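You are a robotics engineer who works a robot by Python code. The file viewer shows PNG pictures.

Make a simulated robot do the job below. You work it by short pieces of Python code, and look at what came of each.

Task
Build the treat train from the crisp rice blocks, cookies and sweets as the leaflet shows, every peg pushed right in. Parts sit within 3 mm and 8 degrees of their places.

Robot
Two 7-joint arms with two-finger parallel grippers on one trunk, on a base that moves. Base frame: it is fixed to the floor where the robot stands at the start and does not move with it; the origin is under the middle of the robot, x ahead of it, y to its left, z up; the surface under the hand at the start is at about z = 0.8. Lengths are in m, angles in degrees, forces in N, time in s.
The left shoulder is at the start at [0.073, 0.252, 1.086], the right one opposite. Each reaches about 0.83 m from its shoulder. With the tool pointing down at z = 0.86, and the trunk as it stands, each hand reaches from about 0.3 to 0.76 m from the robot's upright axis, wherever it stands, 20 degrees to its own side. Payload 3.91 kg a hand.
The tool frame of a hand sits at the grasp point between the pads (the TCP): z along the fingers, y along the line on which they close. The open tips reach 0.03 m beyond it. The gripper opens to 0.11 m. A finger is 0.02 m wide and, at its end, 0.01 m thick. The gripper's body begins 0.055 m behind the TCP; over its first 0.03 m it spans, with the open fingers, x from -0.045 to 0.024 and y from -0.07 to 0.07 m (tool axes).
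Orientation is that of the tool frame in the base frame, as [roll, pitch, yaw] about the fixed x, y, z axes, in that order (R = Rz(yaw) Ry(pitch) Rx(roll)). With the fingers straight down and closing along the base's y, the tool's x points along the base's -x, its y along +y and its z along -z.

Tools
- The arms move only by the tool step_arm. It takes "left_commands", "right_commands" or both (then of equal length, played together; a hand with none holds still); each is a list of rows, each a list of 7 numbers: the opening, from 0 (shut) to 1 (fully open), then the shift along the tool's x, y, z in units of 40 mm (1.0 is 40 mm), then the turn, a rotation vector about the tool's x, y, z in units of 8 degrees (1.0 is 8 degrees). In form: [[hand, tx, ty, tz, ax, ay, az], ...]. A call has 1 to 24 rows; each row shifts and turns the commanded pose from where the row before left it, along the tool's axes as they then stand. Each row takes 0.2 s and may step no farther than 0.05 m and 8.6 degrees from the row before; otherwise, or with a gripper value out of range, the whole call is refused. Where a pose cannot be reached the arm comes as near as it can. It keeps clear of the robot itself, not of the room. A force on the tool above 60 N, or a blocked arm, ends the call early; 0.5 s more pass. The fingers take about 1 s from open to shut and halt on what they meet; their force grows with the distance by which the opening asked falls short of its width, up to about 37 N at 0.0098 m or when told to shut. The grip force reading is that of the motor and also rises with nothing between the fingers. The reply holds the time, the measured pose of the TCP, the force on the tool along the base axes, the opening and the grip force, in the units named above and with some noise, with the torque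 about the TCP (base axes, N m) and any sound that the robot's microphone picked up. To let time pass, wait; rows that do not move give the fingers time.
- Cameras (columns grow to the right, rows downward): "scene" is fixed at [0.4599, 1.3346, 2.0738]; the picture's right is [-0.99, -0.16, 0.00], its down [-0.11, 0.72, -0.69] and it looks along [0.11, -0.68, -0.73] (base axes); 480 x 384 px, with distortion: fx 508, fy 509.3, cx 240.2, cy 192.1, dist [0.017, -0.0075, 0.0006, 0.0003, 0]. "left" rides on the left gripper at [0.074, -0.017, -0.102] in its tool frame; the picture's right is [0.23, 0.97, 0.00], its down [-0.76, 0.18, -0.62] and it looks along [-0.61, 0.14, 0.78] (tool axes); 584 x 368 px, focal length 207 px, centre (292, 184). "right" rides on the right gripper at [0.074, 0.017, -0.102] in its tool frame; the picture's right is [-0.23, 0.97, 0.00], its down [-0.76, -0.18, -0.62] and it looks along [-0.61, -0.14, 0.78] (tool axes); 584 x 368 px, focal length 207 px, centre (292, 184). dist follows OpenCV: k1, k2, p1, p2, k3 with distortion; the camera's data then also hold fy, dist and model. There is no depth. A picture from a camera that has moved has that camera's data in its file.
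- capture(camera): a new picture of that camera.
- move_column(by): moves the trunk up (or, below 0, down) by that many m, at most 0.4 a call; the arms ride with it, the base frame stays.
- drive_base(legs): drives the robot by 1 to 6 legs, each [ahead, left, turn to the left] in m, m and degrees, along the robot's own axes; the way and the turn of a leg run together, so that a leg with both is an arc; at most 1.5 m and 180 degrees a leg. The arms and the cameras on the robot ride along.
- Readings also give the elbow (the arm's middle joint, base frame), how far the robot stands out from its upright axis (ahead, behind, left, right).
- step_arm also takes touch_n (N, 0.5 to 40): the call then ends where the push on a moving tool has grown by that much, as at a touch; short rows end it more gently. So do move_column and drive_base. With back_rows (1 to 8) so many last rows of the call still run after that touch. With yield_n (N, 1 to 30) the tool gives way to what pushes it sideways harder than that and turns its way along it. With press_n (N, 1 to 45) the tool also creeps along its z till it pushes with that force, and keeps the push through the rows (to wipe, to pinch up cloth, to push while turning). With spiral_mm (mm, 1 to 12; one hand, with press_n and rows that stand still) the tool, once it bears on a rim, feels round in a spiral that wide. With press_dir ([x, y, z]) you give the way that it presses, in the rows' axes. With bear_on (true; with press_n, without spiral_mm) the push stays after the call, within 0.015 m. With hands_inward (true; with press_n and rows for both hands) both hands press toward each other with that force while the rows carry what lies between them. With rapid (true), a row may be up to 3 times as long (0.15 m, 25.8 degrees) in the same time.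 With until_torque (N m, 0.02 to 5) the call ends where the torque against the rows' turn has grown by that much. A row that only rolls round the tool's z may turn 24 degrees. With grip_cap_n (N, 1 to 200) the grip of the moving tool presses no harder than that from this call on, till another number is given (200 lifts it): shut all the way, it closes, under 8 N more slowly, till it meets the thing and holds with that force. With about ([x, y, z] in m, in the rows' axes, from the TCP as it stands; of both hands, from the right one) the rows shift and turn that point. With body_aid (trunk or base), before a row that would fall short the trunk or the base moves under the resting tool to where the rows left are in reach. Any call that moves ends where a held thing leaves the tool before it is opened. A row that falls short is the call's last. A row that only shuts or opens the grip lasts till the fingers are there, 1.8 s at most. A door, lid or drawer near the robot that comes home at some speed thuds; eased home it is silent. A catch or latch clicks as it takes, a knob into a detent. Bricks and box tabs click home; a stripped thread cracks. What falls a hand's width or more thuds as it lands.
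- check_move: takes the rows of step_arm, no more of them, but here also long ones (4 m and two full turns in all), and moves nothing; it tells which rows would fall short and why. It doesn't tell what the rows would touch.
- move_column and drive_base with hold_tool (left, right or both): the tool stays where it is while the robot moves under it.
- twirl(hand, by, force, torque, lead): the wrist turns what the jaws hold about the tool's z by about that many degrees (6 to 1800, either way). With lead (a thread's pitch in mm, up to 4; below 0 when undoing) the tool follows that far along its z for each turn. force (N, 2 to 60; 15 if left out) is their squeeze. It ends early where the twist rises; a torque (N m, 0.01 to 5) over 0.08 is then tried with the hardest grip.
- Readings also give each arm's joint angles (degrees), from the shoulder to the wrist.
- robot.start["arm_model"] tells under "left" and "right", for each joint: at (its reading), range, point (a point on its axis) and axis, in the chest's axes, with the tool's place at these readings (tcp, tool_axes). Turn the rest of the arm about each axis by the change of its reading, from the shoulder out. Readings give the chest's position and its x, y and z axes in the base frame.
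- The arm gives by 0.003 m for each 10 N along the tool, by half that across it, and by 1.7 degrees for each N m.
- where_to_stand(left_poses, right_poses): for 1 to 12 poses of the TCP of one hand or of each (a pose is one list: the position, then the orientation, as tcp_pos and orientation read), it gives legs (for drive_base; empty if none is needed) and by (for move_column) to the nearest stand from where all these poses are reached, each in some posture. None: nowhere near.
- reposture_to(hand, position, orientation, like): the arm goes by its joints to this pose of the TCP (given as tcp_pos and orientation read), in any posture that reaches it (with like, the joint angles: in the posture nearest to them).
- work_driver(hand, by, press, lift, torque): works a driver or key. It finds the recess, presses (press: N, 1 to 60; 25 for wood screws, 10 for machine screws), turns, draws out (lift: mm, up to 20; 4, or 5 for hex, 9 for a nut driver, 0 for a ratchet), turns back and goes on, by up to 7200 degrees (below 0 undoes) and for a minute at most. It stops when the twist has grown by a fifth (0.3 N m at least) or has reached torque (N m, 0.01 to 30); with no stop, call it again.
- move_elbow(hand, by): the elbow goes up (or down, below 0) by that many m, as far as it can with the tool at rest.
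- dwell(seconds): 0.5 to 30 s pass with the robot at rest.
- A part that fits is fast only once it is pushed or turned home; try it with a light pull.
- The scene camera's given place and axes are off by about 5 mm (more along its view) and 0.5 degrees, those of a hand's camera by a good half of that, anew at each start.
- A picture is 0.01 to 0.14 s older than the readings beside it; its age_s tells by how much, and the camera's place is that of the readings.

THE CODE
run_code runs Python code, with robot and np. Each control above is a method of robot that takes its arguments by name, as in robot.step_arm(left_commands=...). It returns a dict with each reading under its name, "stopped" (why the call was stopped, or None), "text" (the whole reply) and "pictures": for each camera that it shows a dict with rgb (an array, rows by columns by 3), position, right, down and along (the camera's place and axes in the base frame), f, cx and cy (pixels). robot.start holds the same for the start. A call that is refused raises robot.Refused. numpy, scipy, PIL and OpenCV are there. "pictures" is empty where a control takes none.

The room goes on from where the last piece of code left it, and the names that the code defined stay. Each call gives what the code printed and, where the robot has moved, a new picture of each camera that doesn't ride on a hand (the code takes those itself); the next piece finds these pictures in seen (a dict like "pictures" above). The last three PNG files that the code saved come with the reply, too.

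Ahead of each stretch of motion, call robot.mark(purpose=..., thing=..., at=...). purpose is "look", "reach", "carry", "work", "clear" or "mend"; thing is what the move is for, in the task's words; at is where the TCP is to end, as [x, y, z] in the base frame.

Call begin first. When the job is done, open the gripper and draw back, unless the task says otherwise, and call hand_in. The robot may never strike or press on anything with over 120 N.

Request:
begin()

```text
The code runs in /workdir/runs/start0.
clock: 0.0
left_tcp_pos: [0.3729, 0.3199, 1.0877]
left_orientation: [-180.0, 0.1, -180.0]
left_ft_force: [-0.2, 0.1, -0.4]
left_torque: [-0.01, -0.01, -0.02]
left_gripper_width: 0.11
left_finger_force: 0.0
left_joint angles: [21.1, 125.0, 30.6, 122.4, -51.5, 85.6, -136.6]
left_elbow: [0.1293, 0.5179, 1.2831]
right_tcp_pos: [0.4283, -0.0432, 1.1215]
right_orientation: [180.0, 0.0, -180.0]
right_ft_force: [-0.3, -0.2, -0.3]
right_torque: [0.02, 0.04, -0.01]
right_gripper_width: 0.1098
right_finger_force: 0.1
right_joint angles: [134.0, 15.9, -65.9, 96.8, -72.5, 115.2, -92.5]
right_elbow: [0.3883, -0.3167, 1.1745]
trunk travel left (down, up): [-0.35, 0.164]
robot x, y, heading: [-0.0009, 0.001, -0.2]
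stands out: [0.483, 0.306, 0.597, 0.386]
chest position: [0.0562, -0.0006, 1.0954]
chest axes: [[0.8595, 0.0, -0.5112], [0.0, 1.0, 0.0], [0.5112, 0.0, 0.8595]]
at 0 s; pictures: scene
```

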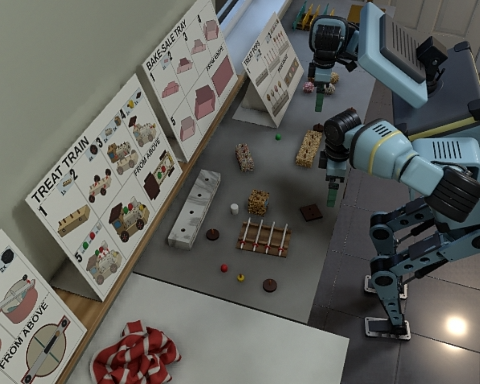

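```python
from PIL import Image
import cv2
print(robot.start.keys())
def save(p,name,scale=2):
    im=Image.fromarray(p['rgb']); im=im.resize((im.width*scale,im.height*scale),Image.LANCZOS); im.save(name)
P={}
for c in ['scene','left','right']:
    r=robot.capture(camera=c)
    P[c]=r['pictures'][c]
    print({k:v for k,v in P[c].items() if k!='rgb'})
save(P['scene'],'scene.png',3); save(P['left'],'left.png'); save(P['right'],'right.png')
print(robot.start['arm_model'])
```

```text
dict_keys(['stopped', 'text', 'clock', 'left_tcp_pos', 'left_orientation', 'left_ft_force', 'left_torque', 'left_gripper_width', 'left_finger_force', 'left_joint angles', 'left_elbow', 'right_tcp_pos', 'right_orientation', 'right_ft_force', 'right_torque', 'right_gripper_width', 'right_finger_force', 'right_joint angles', 'right_elbow', 'trunk travel left (down, up)', 'robot x, y, heading', 'stands out', 'chest position', 'chest axes', 'pictures', 'arm_model'])
{'position': array([0.4599, 1.3346, 2.0738]), 'right': array([-0.9879, -0.1553,  0.    ]), 'down': array([-0.1128,  0.7178, -0.687 ]), 'along': array([ 0.1067, -0.6787, -0.7267]), 'f': 508.0, 'cx': 240.2, 'cy': 192.1, 'fy': 509.3, 'dist': array([ 0.017 , -0.0075,  0.0006,  0.0003,  0.    ]), 'model': 'radial', 'age_s': 0.081}
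{'position': array([0.2974, 0.3037, 1.1894]), 'right': array([-0.2261,  0.9741,  0.0011]), 'down': array([0.7617, 0.1762, 0.6236]), 'along': array([ 0.6072,  0.1418, -0.7818]), 'f': 206.6, 'cx': 292.0, 'cy': 184.0, 'age_s': 0.023}
{'position': array([ 0.3578, -0.0288,  1.2226]), 'right': array([0.2281, 0.9736, 0.0015]), 'down': array([ 0.7615, -0.1793,  0.6228]), 'along': array([ 0.6067, -0.1409, -0.7823]), 'f': 206.6, 'cx': 292.0, 'cy': 184.0, 'age_s': 0.03}
{'left': {'at': [21.1, 125.03, 30.62, 122.38, -51.48, 85.56, -136.57], 'range': [[-66.0, 170.0], [-23.0, 147.0], [-147.0, 147.0], [2.0, 144.0], [-164.0, 164.0], [-115.0, 115.0], [-172.0, 172.0]], 'point': [[0.02, 0.182, 0.0], [0.02, 0.252, 0.0], [-0.0006, 0.3338, 0.0535], [-0.0292, 0.5157, 0.1992], [0.0411, 0.4644, 0.2538], [0.1794, 0.3212, 0.3172], [0.2075, 0.3212, 0.2699]], 'axis': [[0.0, -1.0, 0.0], [0.9329, 0.0, 0.36], [0.2066, -0.8189, -0.5355], [0.7289, 0.4939, -0.4741], [-0.6619, 0.6854, -0.3035], [0.5909, 0.7262, 0.3514], [-0.5112, 0.0, 0.8595]], 'slides': [False, False, False, False, False, False, False], 'tcp': [0.2765, 0.3212, 0.1539], 'tool_axes': [[-0.8595, -0.0001, -0.5112], [0.0, 1.0, -0.0001], [0.5112, 0.0, -0.8595]]}, 'right': {'at': [133.95, 15.94, -65.92, 96.79, -72.53, 115.16, -92.47], 'range': [[-66.0, 170.0], [-23.0, 147.0], [-147.0, 147.0], [2.0, 144.0], [-164.0, 164.0], [-115.0, 115.0], [-172.0, 172.0]], 'point': [[0.02, -0.182, 0.0], [0.02, -0.252, 0.0], [0.0891, -0.2794, 0.0666], [0.2473, -0.317, 0.2361], [0.2495, -0.2332, 0.2956], [0.2111, -0.0443, 0.3761], [0.2392, -0.0443, 0.3289]], 'axis': [[0.0, -1.0, 0.0], [0.694, 0.0, -0.7199], [0.6923, -0.2746, 0.6674], [-0.7143, -0.3924, 0.5795], [-0.1838, 0.9042, 0.3856], [-0.8585, 0.0433, -0.5109], [0.5114, 0.0002, -0.8593]], 'slides': [False, False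, False, False, False, False, False], 'tcp': [0.3082, -0.0443, 0.2128], 'tool_axes': [[-0.8593, 0.0001, -0.5114], [0.0, 1.0, 0.0002], [0.5114, 0.0002, -0.8593]]}}
at 0 s; pictures: scene.png, left.png, right.png
```

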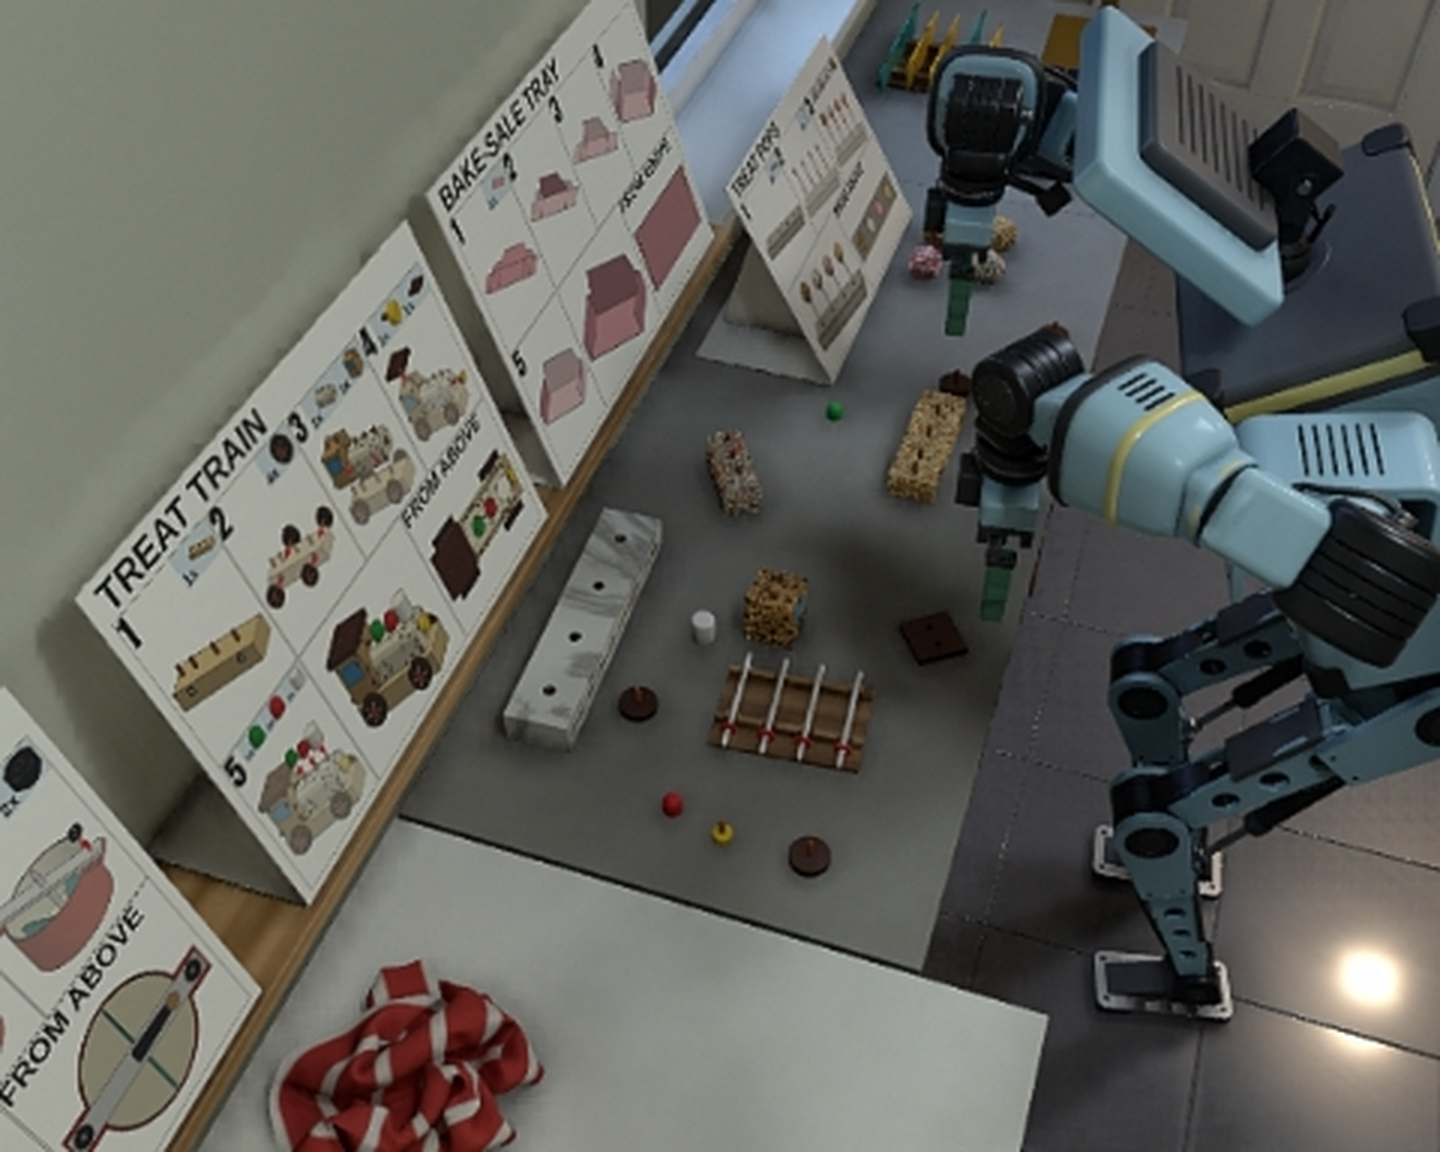

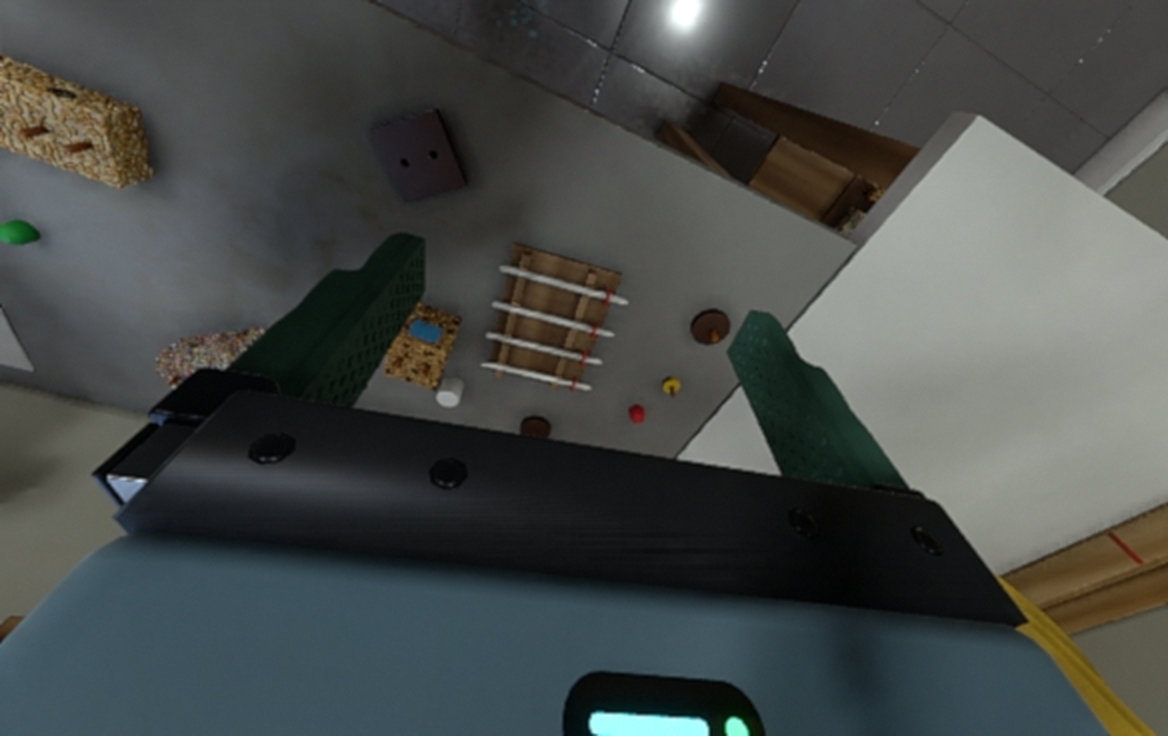

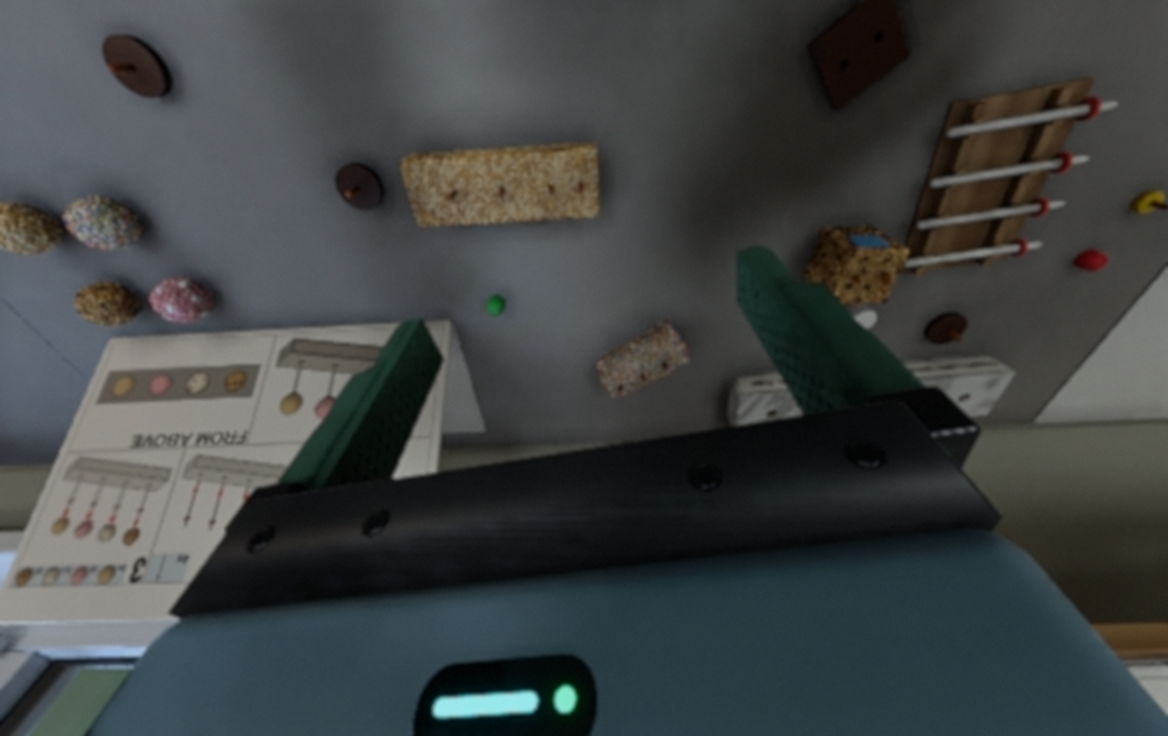

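```python
def avg(c,n=8):
    acc=None
    for i in range(n):
        p=robot.capture(camera=c)['pictures'][c]
        acc=p['rgb'].astype(np.float32) if acc is None else acc+p['rgb']
    p=dict(p); p['rgb']=np.clip(acc/n,0,255).round().astype(np.uint8); p['flt']=acc/n
    return p
S0=avg('scene',16)
src=np.float32([[78,598],[408,221],[548,515],[308,903]])/3
dst=np.float32([[0,0],[1500,0],[1500,1060],[0,1060]])
H=cv2.getPerspectiveTransform(src,dst)
w=cv2.warpPerspective(S0['flt'],H,(1500,1060),flags=cv2.INTER_LANCZOS4)
w=np.clip(w*1.5,0,255).astype(np.uint8)
Image.fromarray(w).save('leaf.png')
def crop(p,box,name,s=6,gain=1.3):
    a=p.get('flt',p['rgb']).astype(np.float32)[box[1]:box[3],box[0]:box[2]]
    a=cv2.resize(a,None,fx=s,fy=s,interpolation=cv2.INTER_CUBIC)
    Image.fromarray(np.clip(a*gain,0,255).astype(np.uint8)).save(name)
crop(S0,(150,60,350,310),'parts.png',5,1.6)
r=robot.dwell(seconds=0.5) if False else None
```

```text
at 0 s; pictures: leaf.png, parts.png
```

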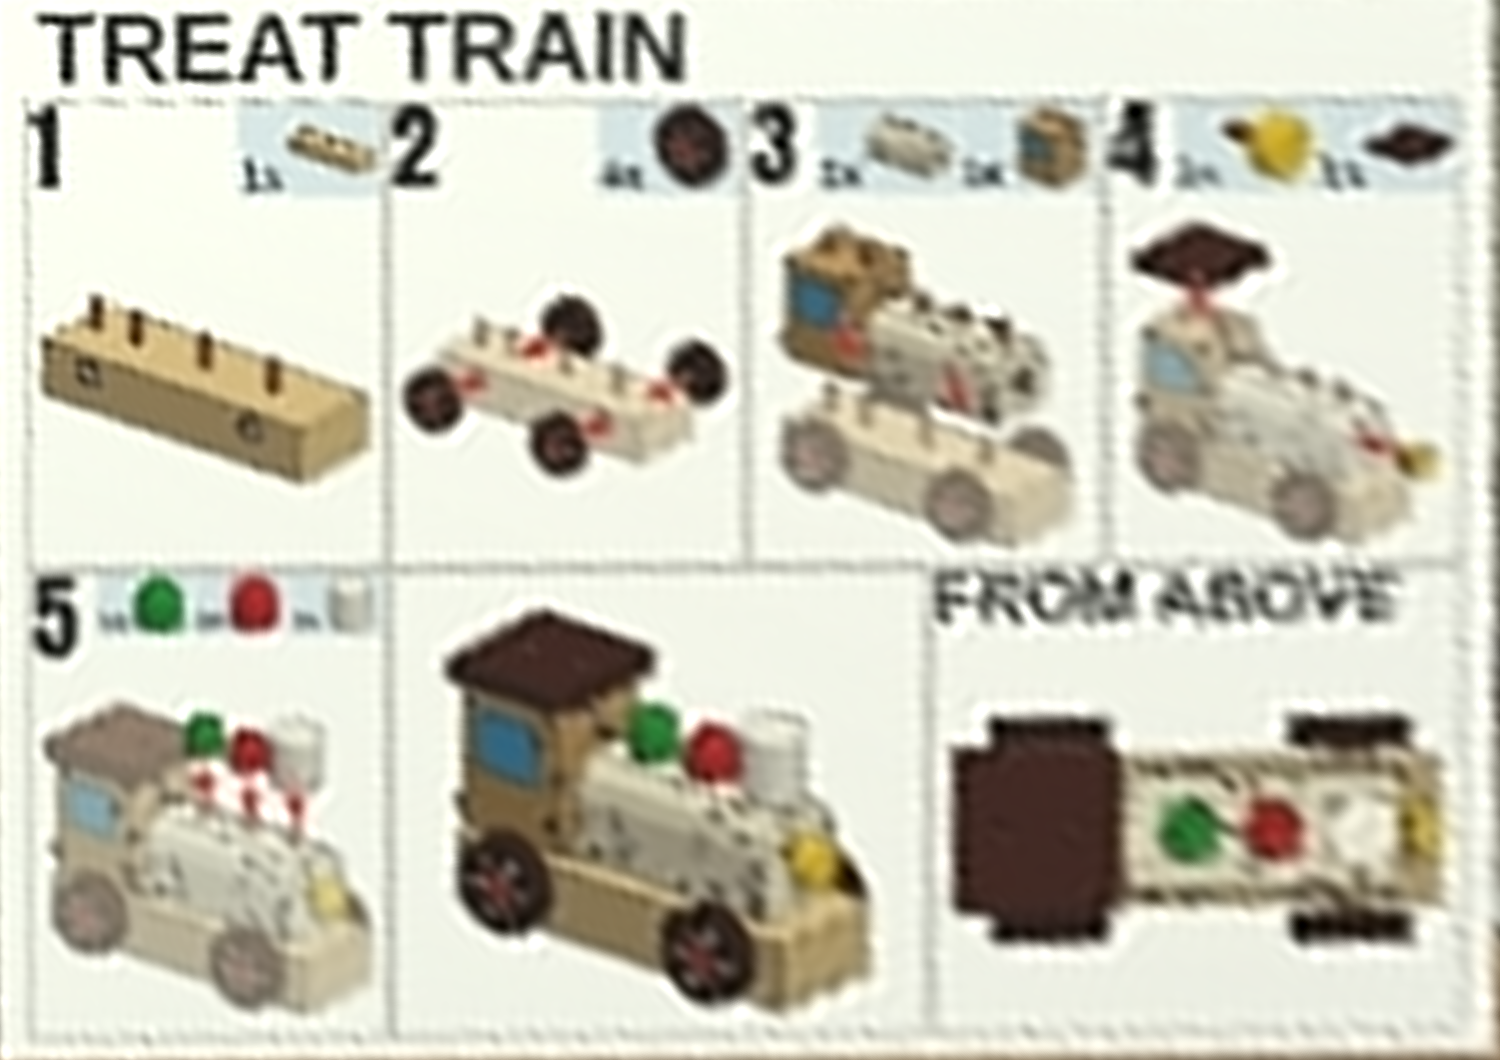

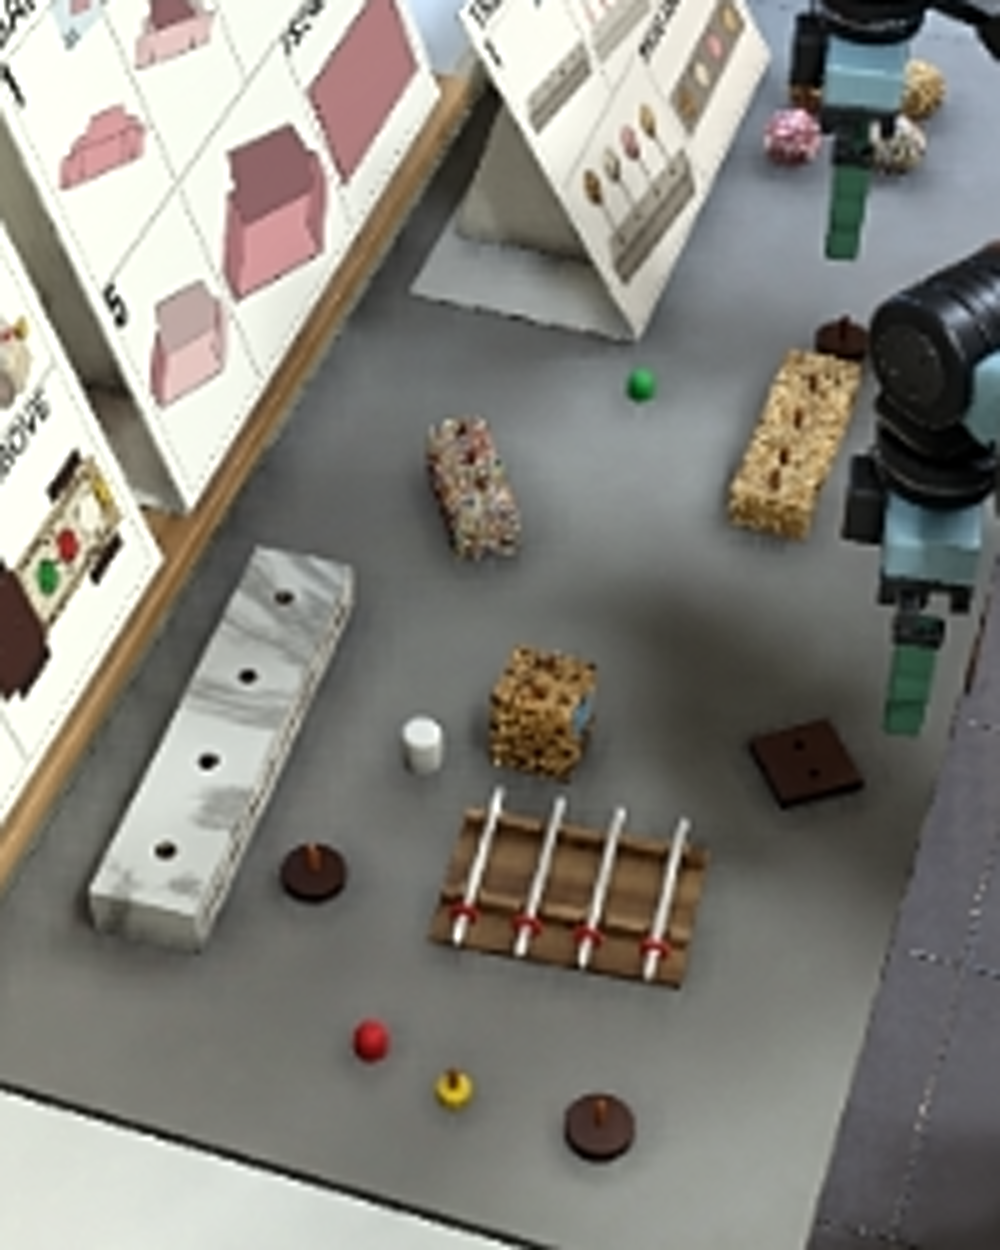

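```python
L0=avg('left',8); R0=avg('right',8)
def ray(p,u,v):
    if 'dist' in p:
        K=np.array([[p['f'],0,p['cx']],[0,p['fy'],p['cy']],[0,0,1]])
        x,y=cv2.undistortPoints(np.array([[[u,v]]],float),K,np.array(p['dist']))[0,0]
    else:
        x=(u-p['cx'])/p['f']; y=(v-p['cy'])/p['f']
    d=x*np.array(p['right'])+y*np.array(p['down'])+np.array(p['along'])
    return np.array(p['position']),d/np.linalg.norm(d)
def onz(p,u,v,z):
    o,d=ray(p,u,v); return o+d*(z-o[2])/d[2]
def tri(obs):
    A=np.zeros((3,3));b=np.zeros(3);rs=[]
    for p,u,v in obs:
        o,d=ray(p,u,v); M=np.eye(3)-np.outer(d,d); A+=M;b+=M@o;rs.append((o,M))
    X=np.linalg.solve(A,b); return X,[round(float(np.linalg.norm(M@(X-o)))*1000,1) for o,M in rs]
def proj(p,X):
    X=np.atleast_2d(X)-p['position']
    x=X@p['right']/(X@p['along']); y=X@p['down']/(X@p['along'])
    if 'dist' in p:
        k1,k2,p1,p2,k3=p['dist']; r2=x*x+y*y; s=1+k1*r2+k2*r2*r2
        x,y=x*s+2*p1*x*y+p2*(r2+2*x*x), y*s+p1*(r2+2*y*y)+2*p2*x*y
    return np.stack([p['cx']+p['f']*x,p['cy']+p.get('fy',p['f'])*y],-1)
np.set_printoptions(precision=4,suppress=True,linewidth=160)
def h(u,v): return ((u+.5)/2-.5,(v+.5)/2-.5)
def s3(u,v): return ((u+.5)/3-.5,(v+.5)/3-.5)
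print('green',tri([(S0,*s3(834,411)),(L0,*h(17,232)),(R0,*h(495,305))]))
print('red',tri([(S0,*s3(673,804)),(L0,*h(637,413)),(R0,*h(1091,260))]))
print('yellow',tri([(S0,*s3(722,834)),(L0,*h(671,385)),(R0,*h(1149,202))]))
print('roof h1',tri([(S0,*s3(929,627)),(L0,*h(404,162)),(R0,*h(844,63))]))
print('roof h2',tri([(S0,*s3(938,644)),(L0,*h(433,155)),(R0,*h(879,37))]))
print('wheel',tri([(S0,*s3(638,703)),(L0,*h(536,428)),(R0,*h(946,328))]))
def ortho(p,x0,x1,y0,y1,z,res=0.0005,gain=1.4):
    # top view: picture up = +x, picture left = +y
    xs=np.arange(x1,x0,-res); ys=np.arange(y1,y0,-res)
    Y,X=np.meshgrid(ys,xs); Pp=np.stack([X.ravel(),Y.ravel(),np.full(X.size,z)],-1)
    uv=proj(p,Pp).astype(np.float32).reshape(X.shape+(2,))
    a=cv2.remap(p.get('flt',p['rgb']).astype(np.float32),uv[...,0],uv[...,1],cv2.INTER_CUBIC)
    a=np.clip(a*gain,0,255).astype(np.uint8)
    return a
def gridded(a,x0,x1,y0,y1,res,step=0.05):
    a=a.copy()
    for x in np.arange(np.ceil(x0/step)*step,x1,step):
        r=int(round((x1-x)/res)); cv2.line(a,(0,r),(15,r),(255,255,0),1); cv2.putText(a,'%.2f'%x,(17,r+4),0,0.4,(255,255,0),1)
        for y in np.arange(np.ceil(y0/step)*step,y1,step):
            c=int(round((y1-y)/res)); cv2.drawMarker(a,(c,r),(0,255,255),cv2.MARKER_CROSS,5,1)
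    for y in np.arange(np.ceil(y0/step)*step,y1,step):
        c=int(round((y1-y)/res)); cv2.putText(a,'%.2f'%y,(c-15,12),0,0.4,(255,255,0),1)
    return a
for nm,p in [('oS',S0),('oL',L0),('oR',R0)]:
    Image.fromarray(gridded(ortho(p,0.2,0.85,-0.45,0.6,0.805,0.0007),0.2,0.85,-0.45,0.6,0.0007)).save(nm+'.png')
```

```text
green (array([ 0.5567, -0.178 ,  0.8041]), [12.3, 4.7, 10.3])
red (array([0.6543, 0.459 , 0.8024]), [8.7, 1.4, 7.7])
yellow (array([0.6001, 0.4862, 0.8003]), [8.3, 1.4, 7.3])
roof h1 (array([0.4138, 0.1758, 0.7979]), [8.8, 4.9, 8.0])
roof h2 (array([0.4024, 0.2001, 0.7982]), [8.6, 4.8, 7.9])
wheel (array([0.714 , 0.3347, 0.801 ]), [8.8, 1.4, 8.0])
at 0 s; pictures: oS.png, oL.png, oR.png
```

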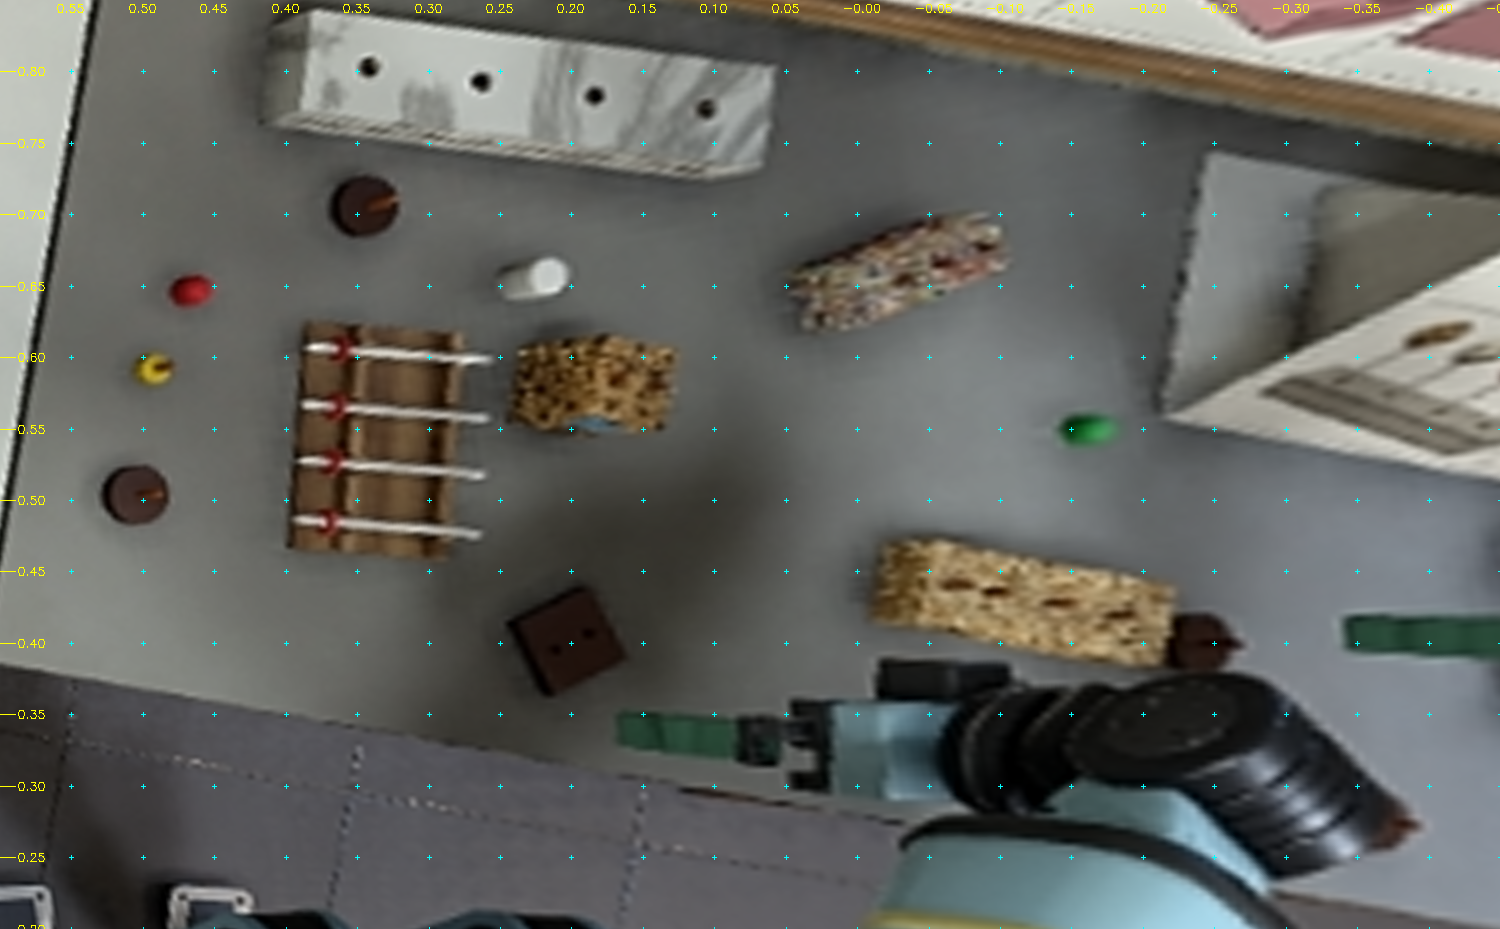

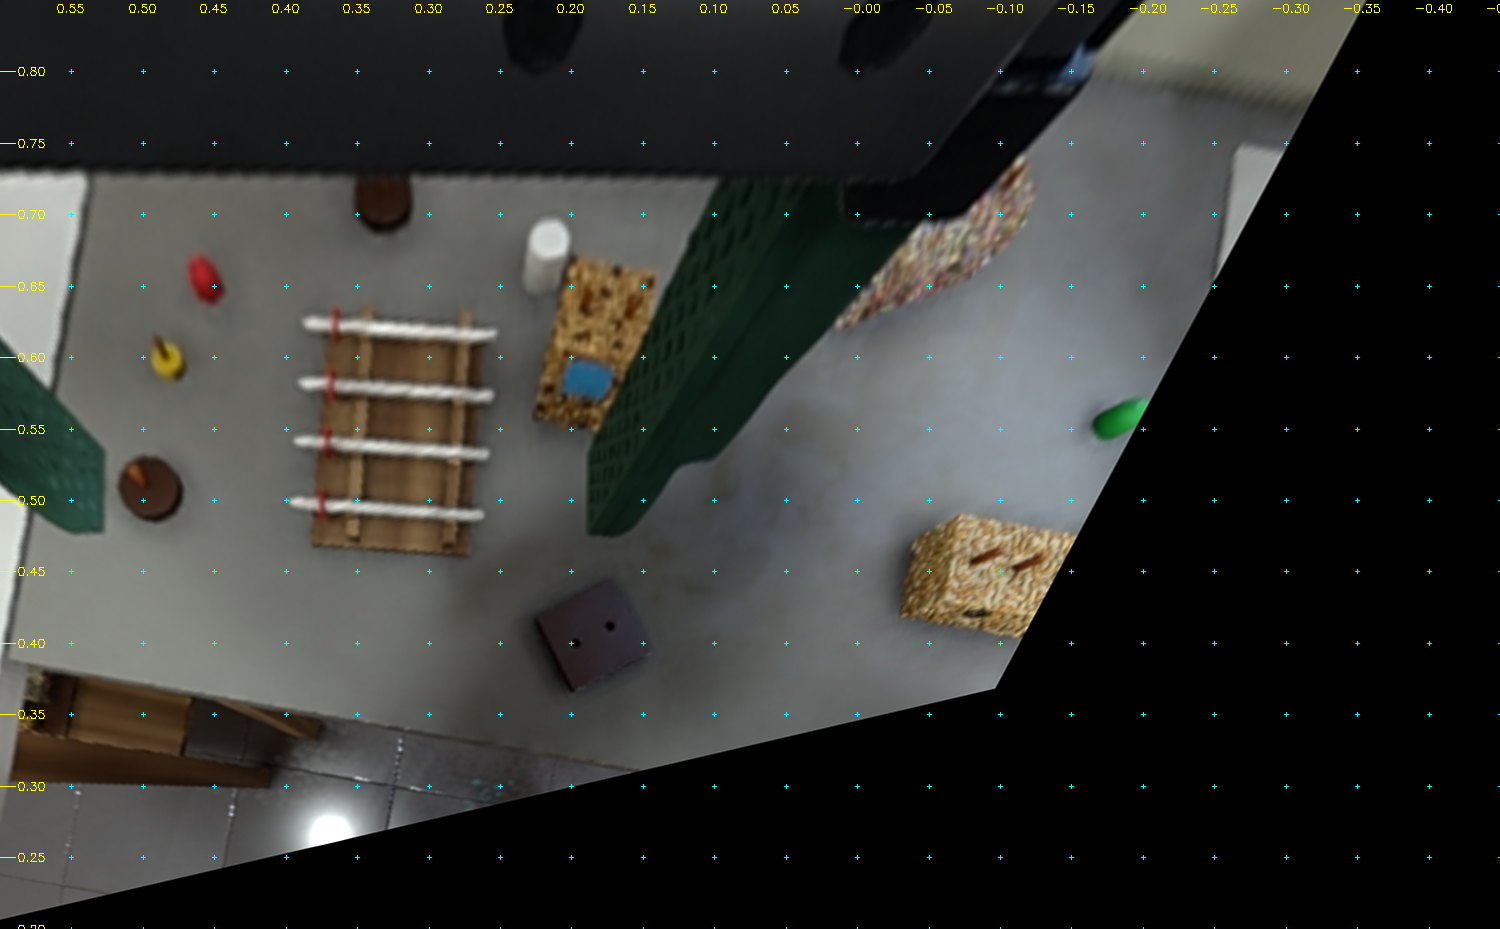

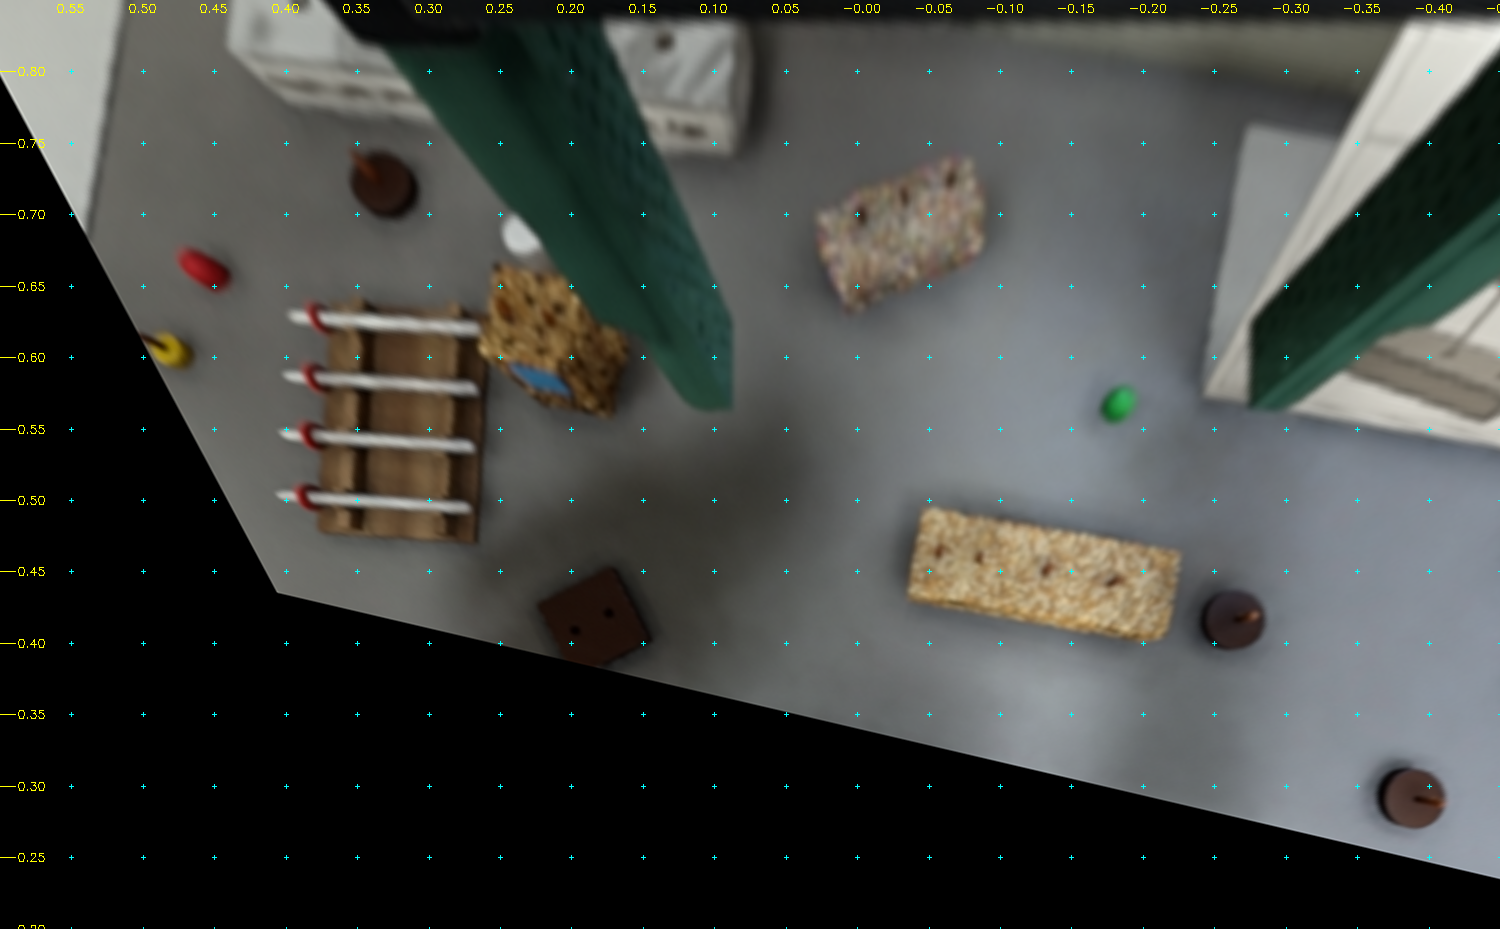

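```python
def zoom(p,box,s=8,gain=1.4,gamma=1.0,step=10,pts=None,lines=None):
    a=p.get('flt',p['rgb']).astype(np.float32)[box[1]:box[3],box[0]:box[2]]
    a=cv2.resize(a,None,fx=s,fy=s,interpolation=cv2.INTER_CUBIC)
    a=np.clip(255*(np.clip(a*gain,0,255)/255)**gamma,0,255).astype(np.uint8).copy()
    for u in range((box[0]//step+1)*step,box[2],step):
        c=int((u-box[0]+.5)*s); cv2.line(a,(c,0),(c,8),(255,255,0),1); cv2.putText(a,str(u),(c-12,20),0,0.38,(255,255,0),1)
    for v in range((box[1]//step+1)*step,box[3],step):
        c=int((v-box[1]+.5)*s); cv2.line(a,(0,c),(8,c),(255,255,0),1); cv2.putText(a,str(v),(10,c+4),0,0.38,(255,255,0),1)
    def T(uv): return (np.asarray(uv)-np.array(box[:2])+.5)*s-.5
    if pts is not None:
        for q in T(pts): cv2.drawMarker(a,(int(round(q[0])),int(round(q[1]))),(0,255,255),cv2.MARKER_CROSS,7,1)
    if lines is not None:
        for l in lines:
            q=T(l); cv2.polylines(a,[np.round(q*16).astype(np.int32)],False,(0,255,255),1,cv2.LINE_AA,4)
    return a
def put(name,*ims):
    Hh=max(i.shape[0] for i in ims)
    Image.fromarray(np.hstack([np.pad(i,((0,Hh-i.shape[0]),(0,4),(0,0))) for i in ims])).save(name)
put('a.png',zoom(L0,(0,15,95,130),10))
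put('b.png',zoom(R0,(155,55,315,165),9))
put('c.png',zoom(S0,(270,115,335,175),12),zoom(S0,(215,255,285,300),10))
```

```text
at 0 s; pictures: a.png, b.png, c.png
```

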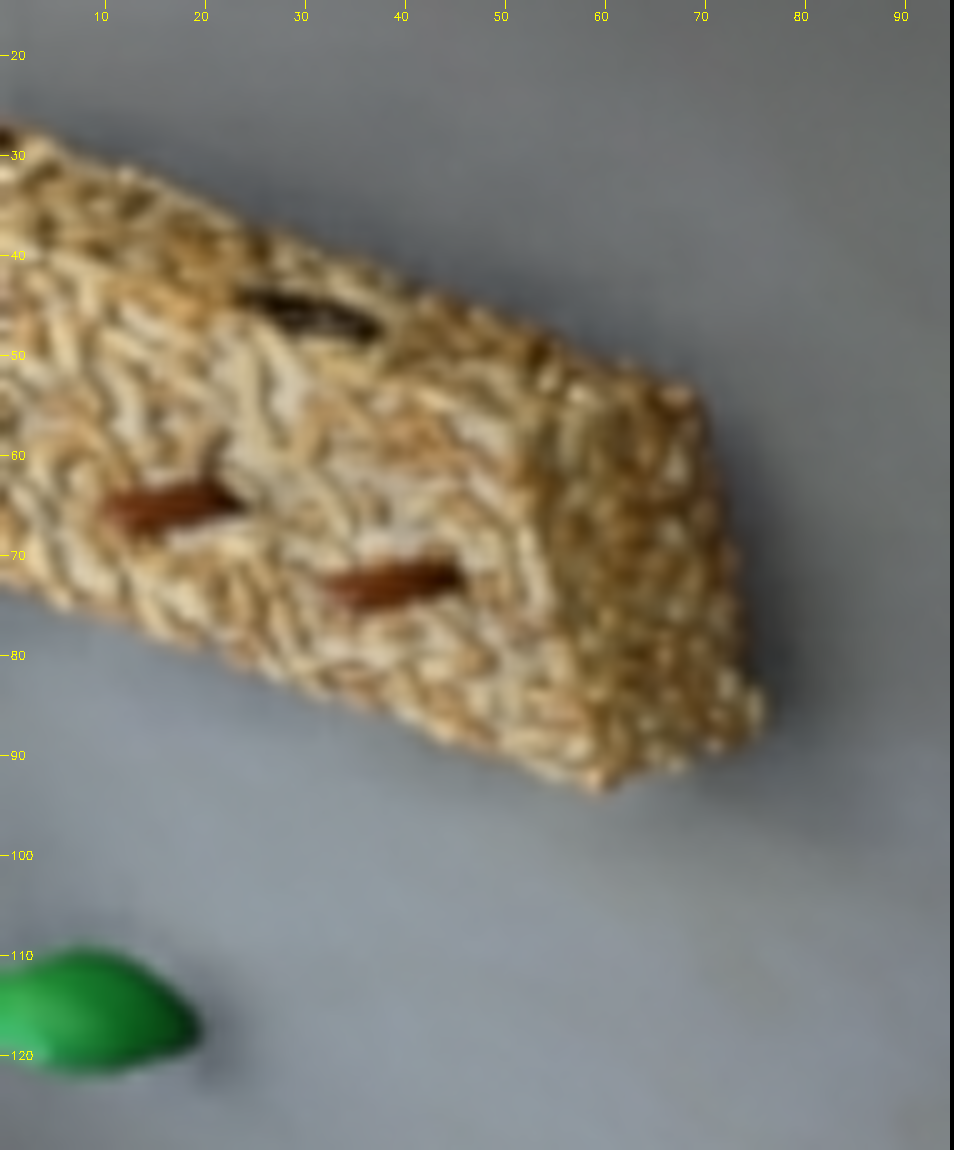

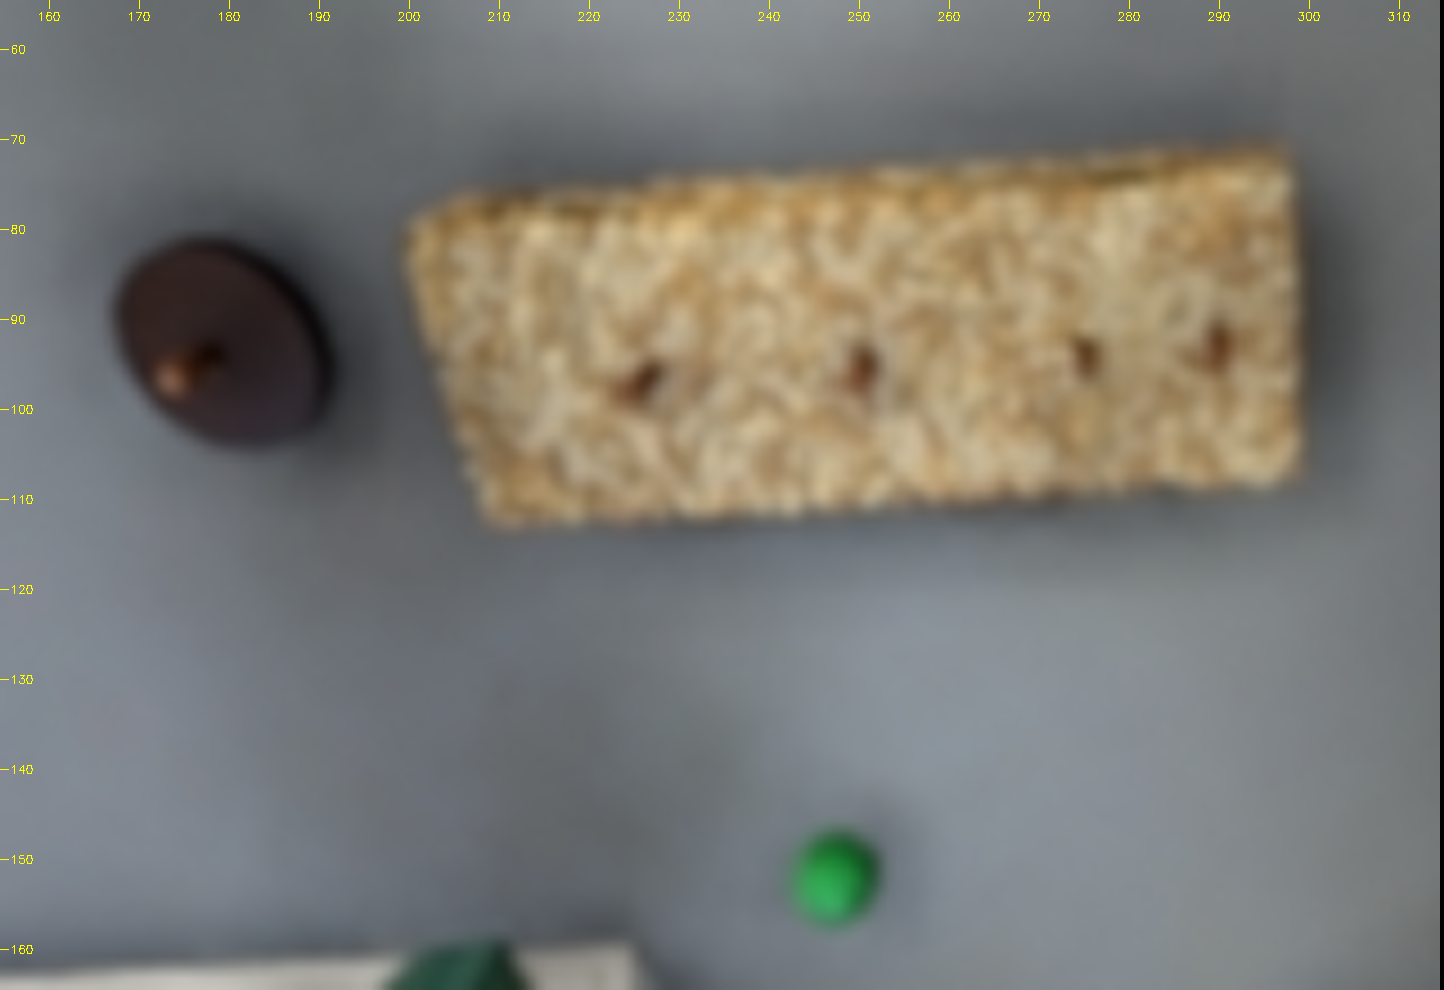

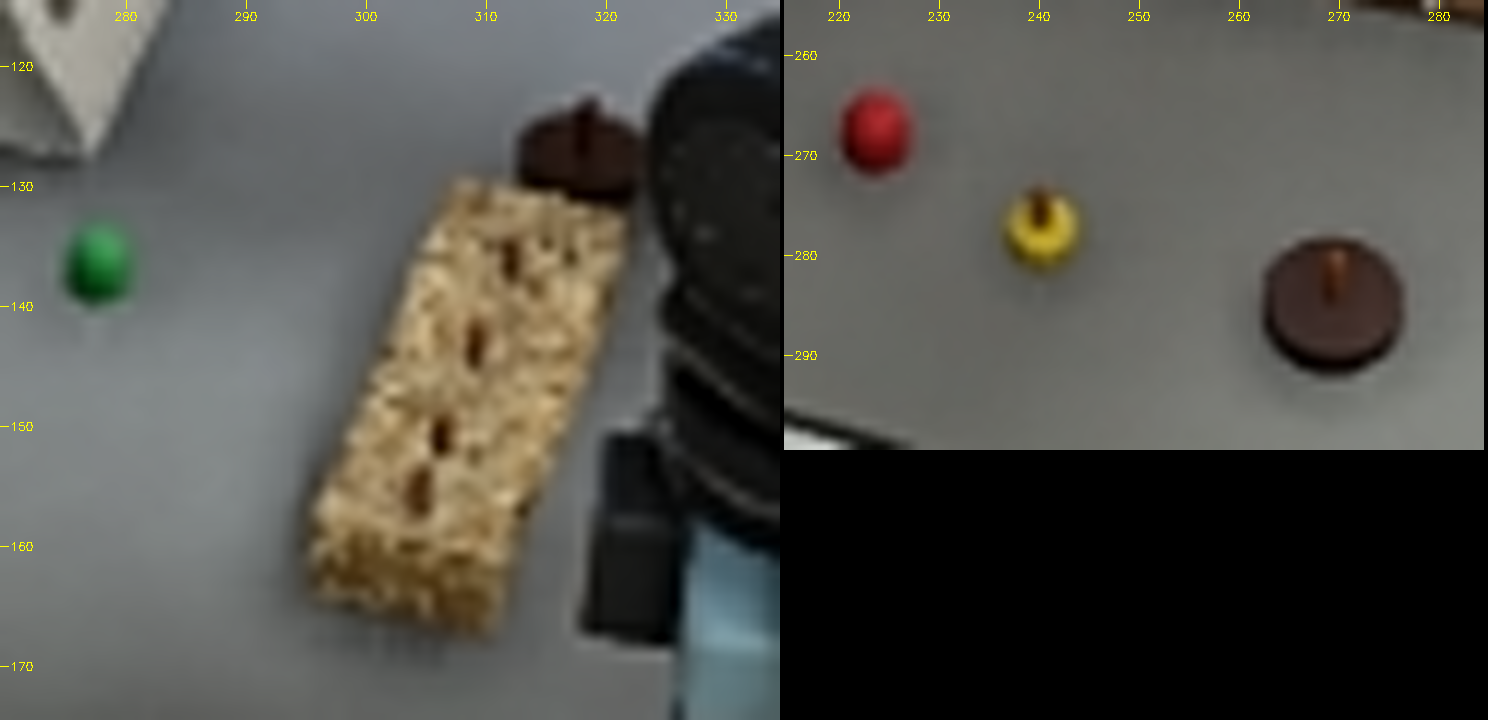

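```python
put('a.png',zoom(L0,(175,45,385,230),7))
put('b.png',zoom(R0,(390,0,584,190),7))
put('c.png',zoom(S0,(195,135,335,300),8))
```

```text
at 0 s; pictures: a.png, b.png, c.png
```

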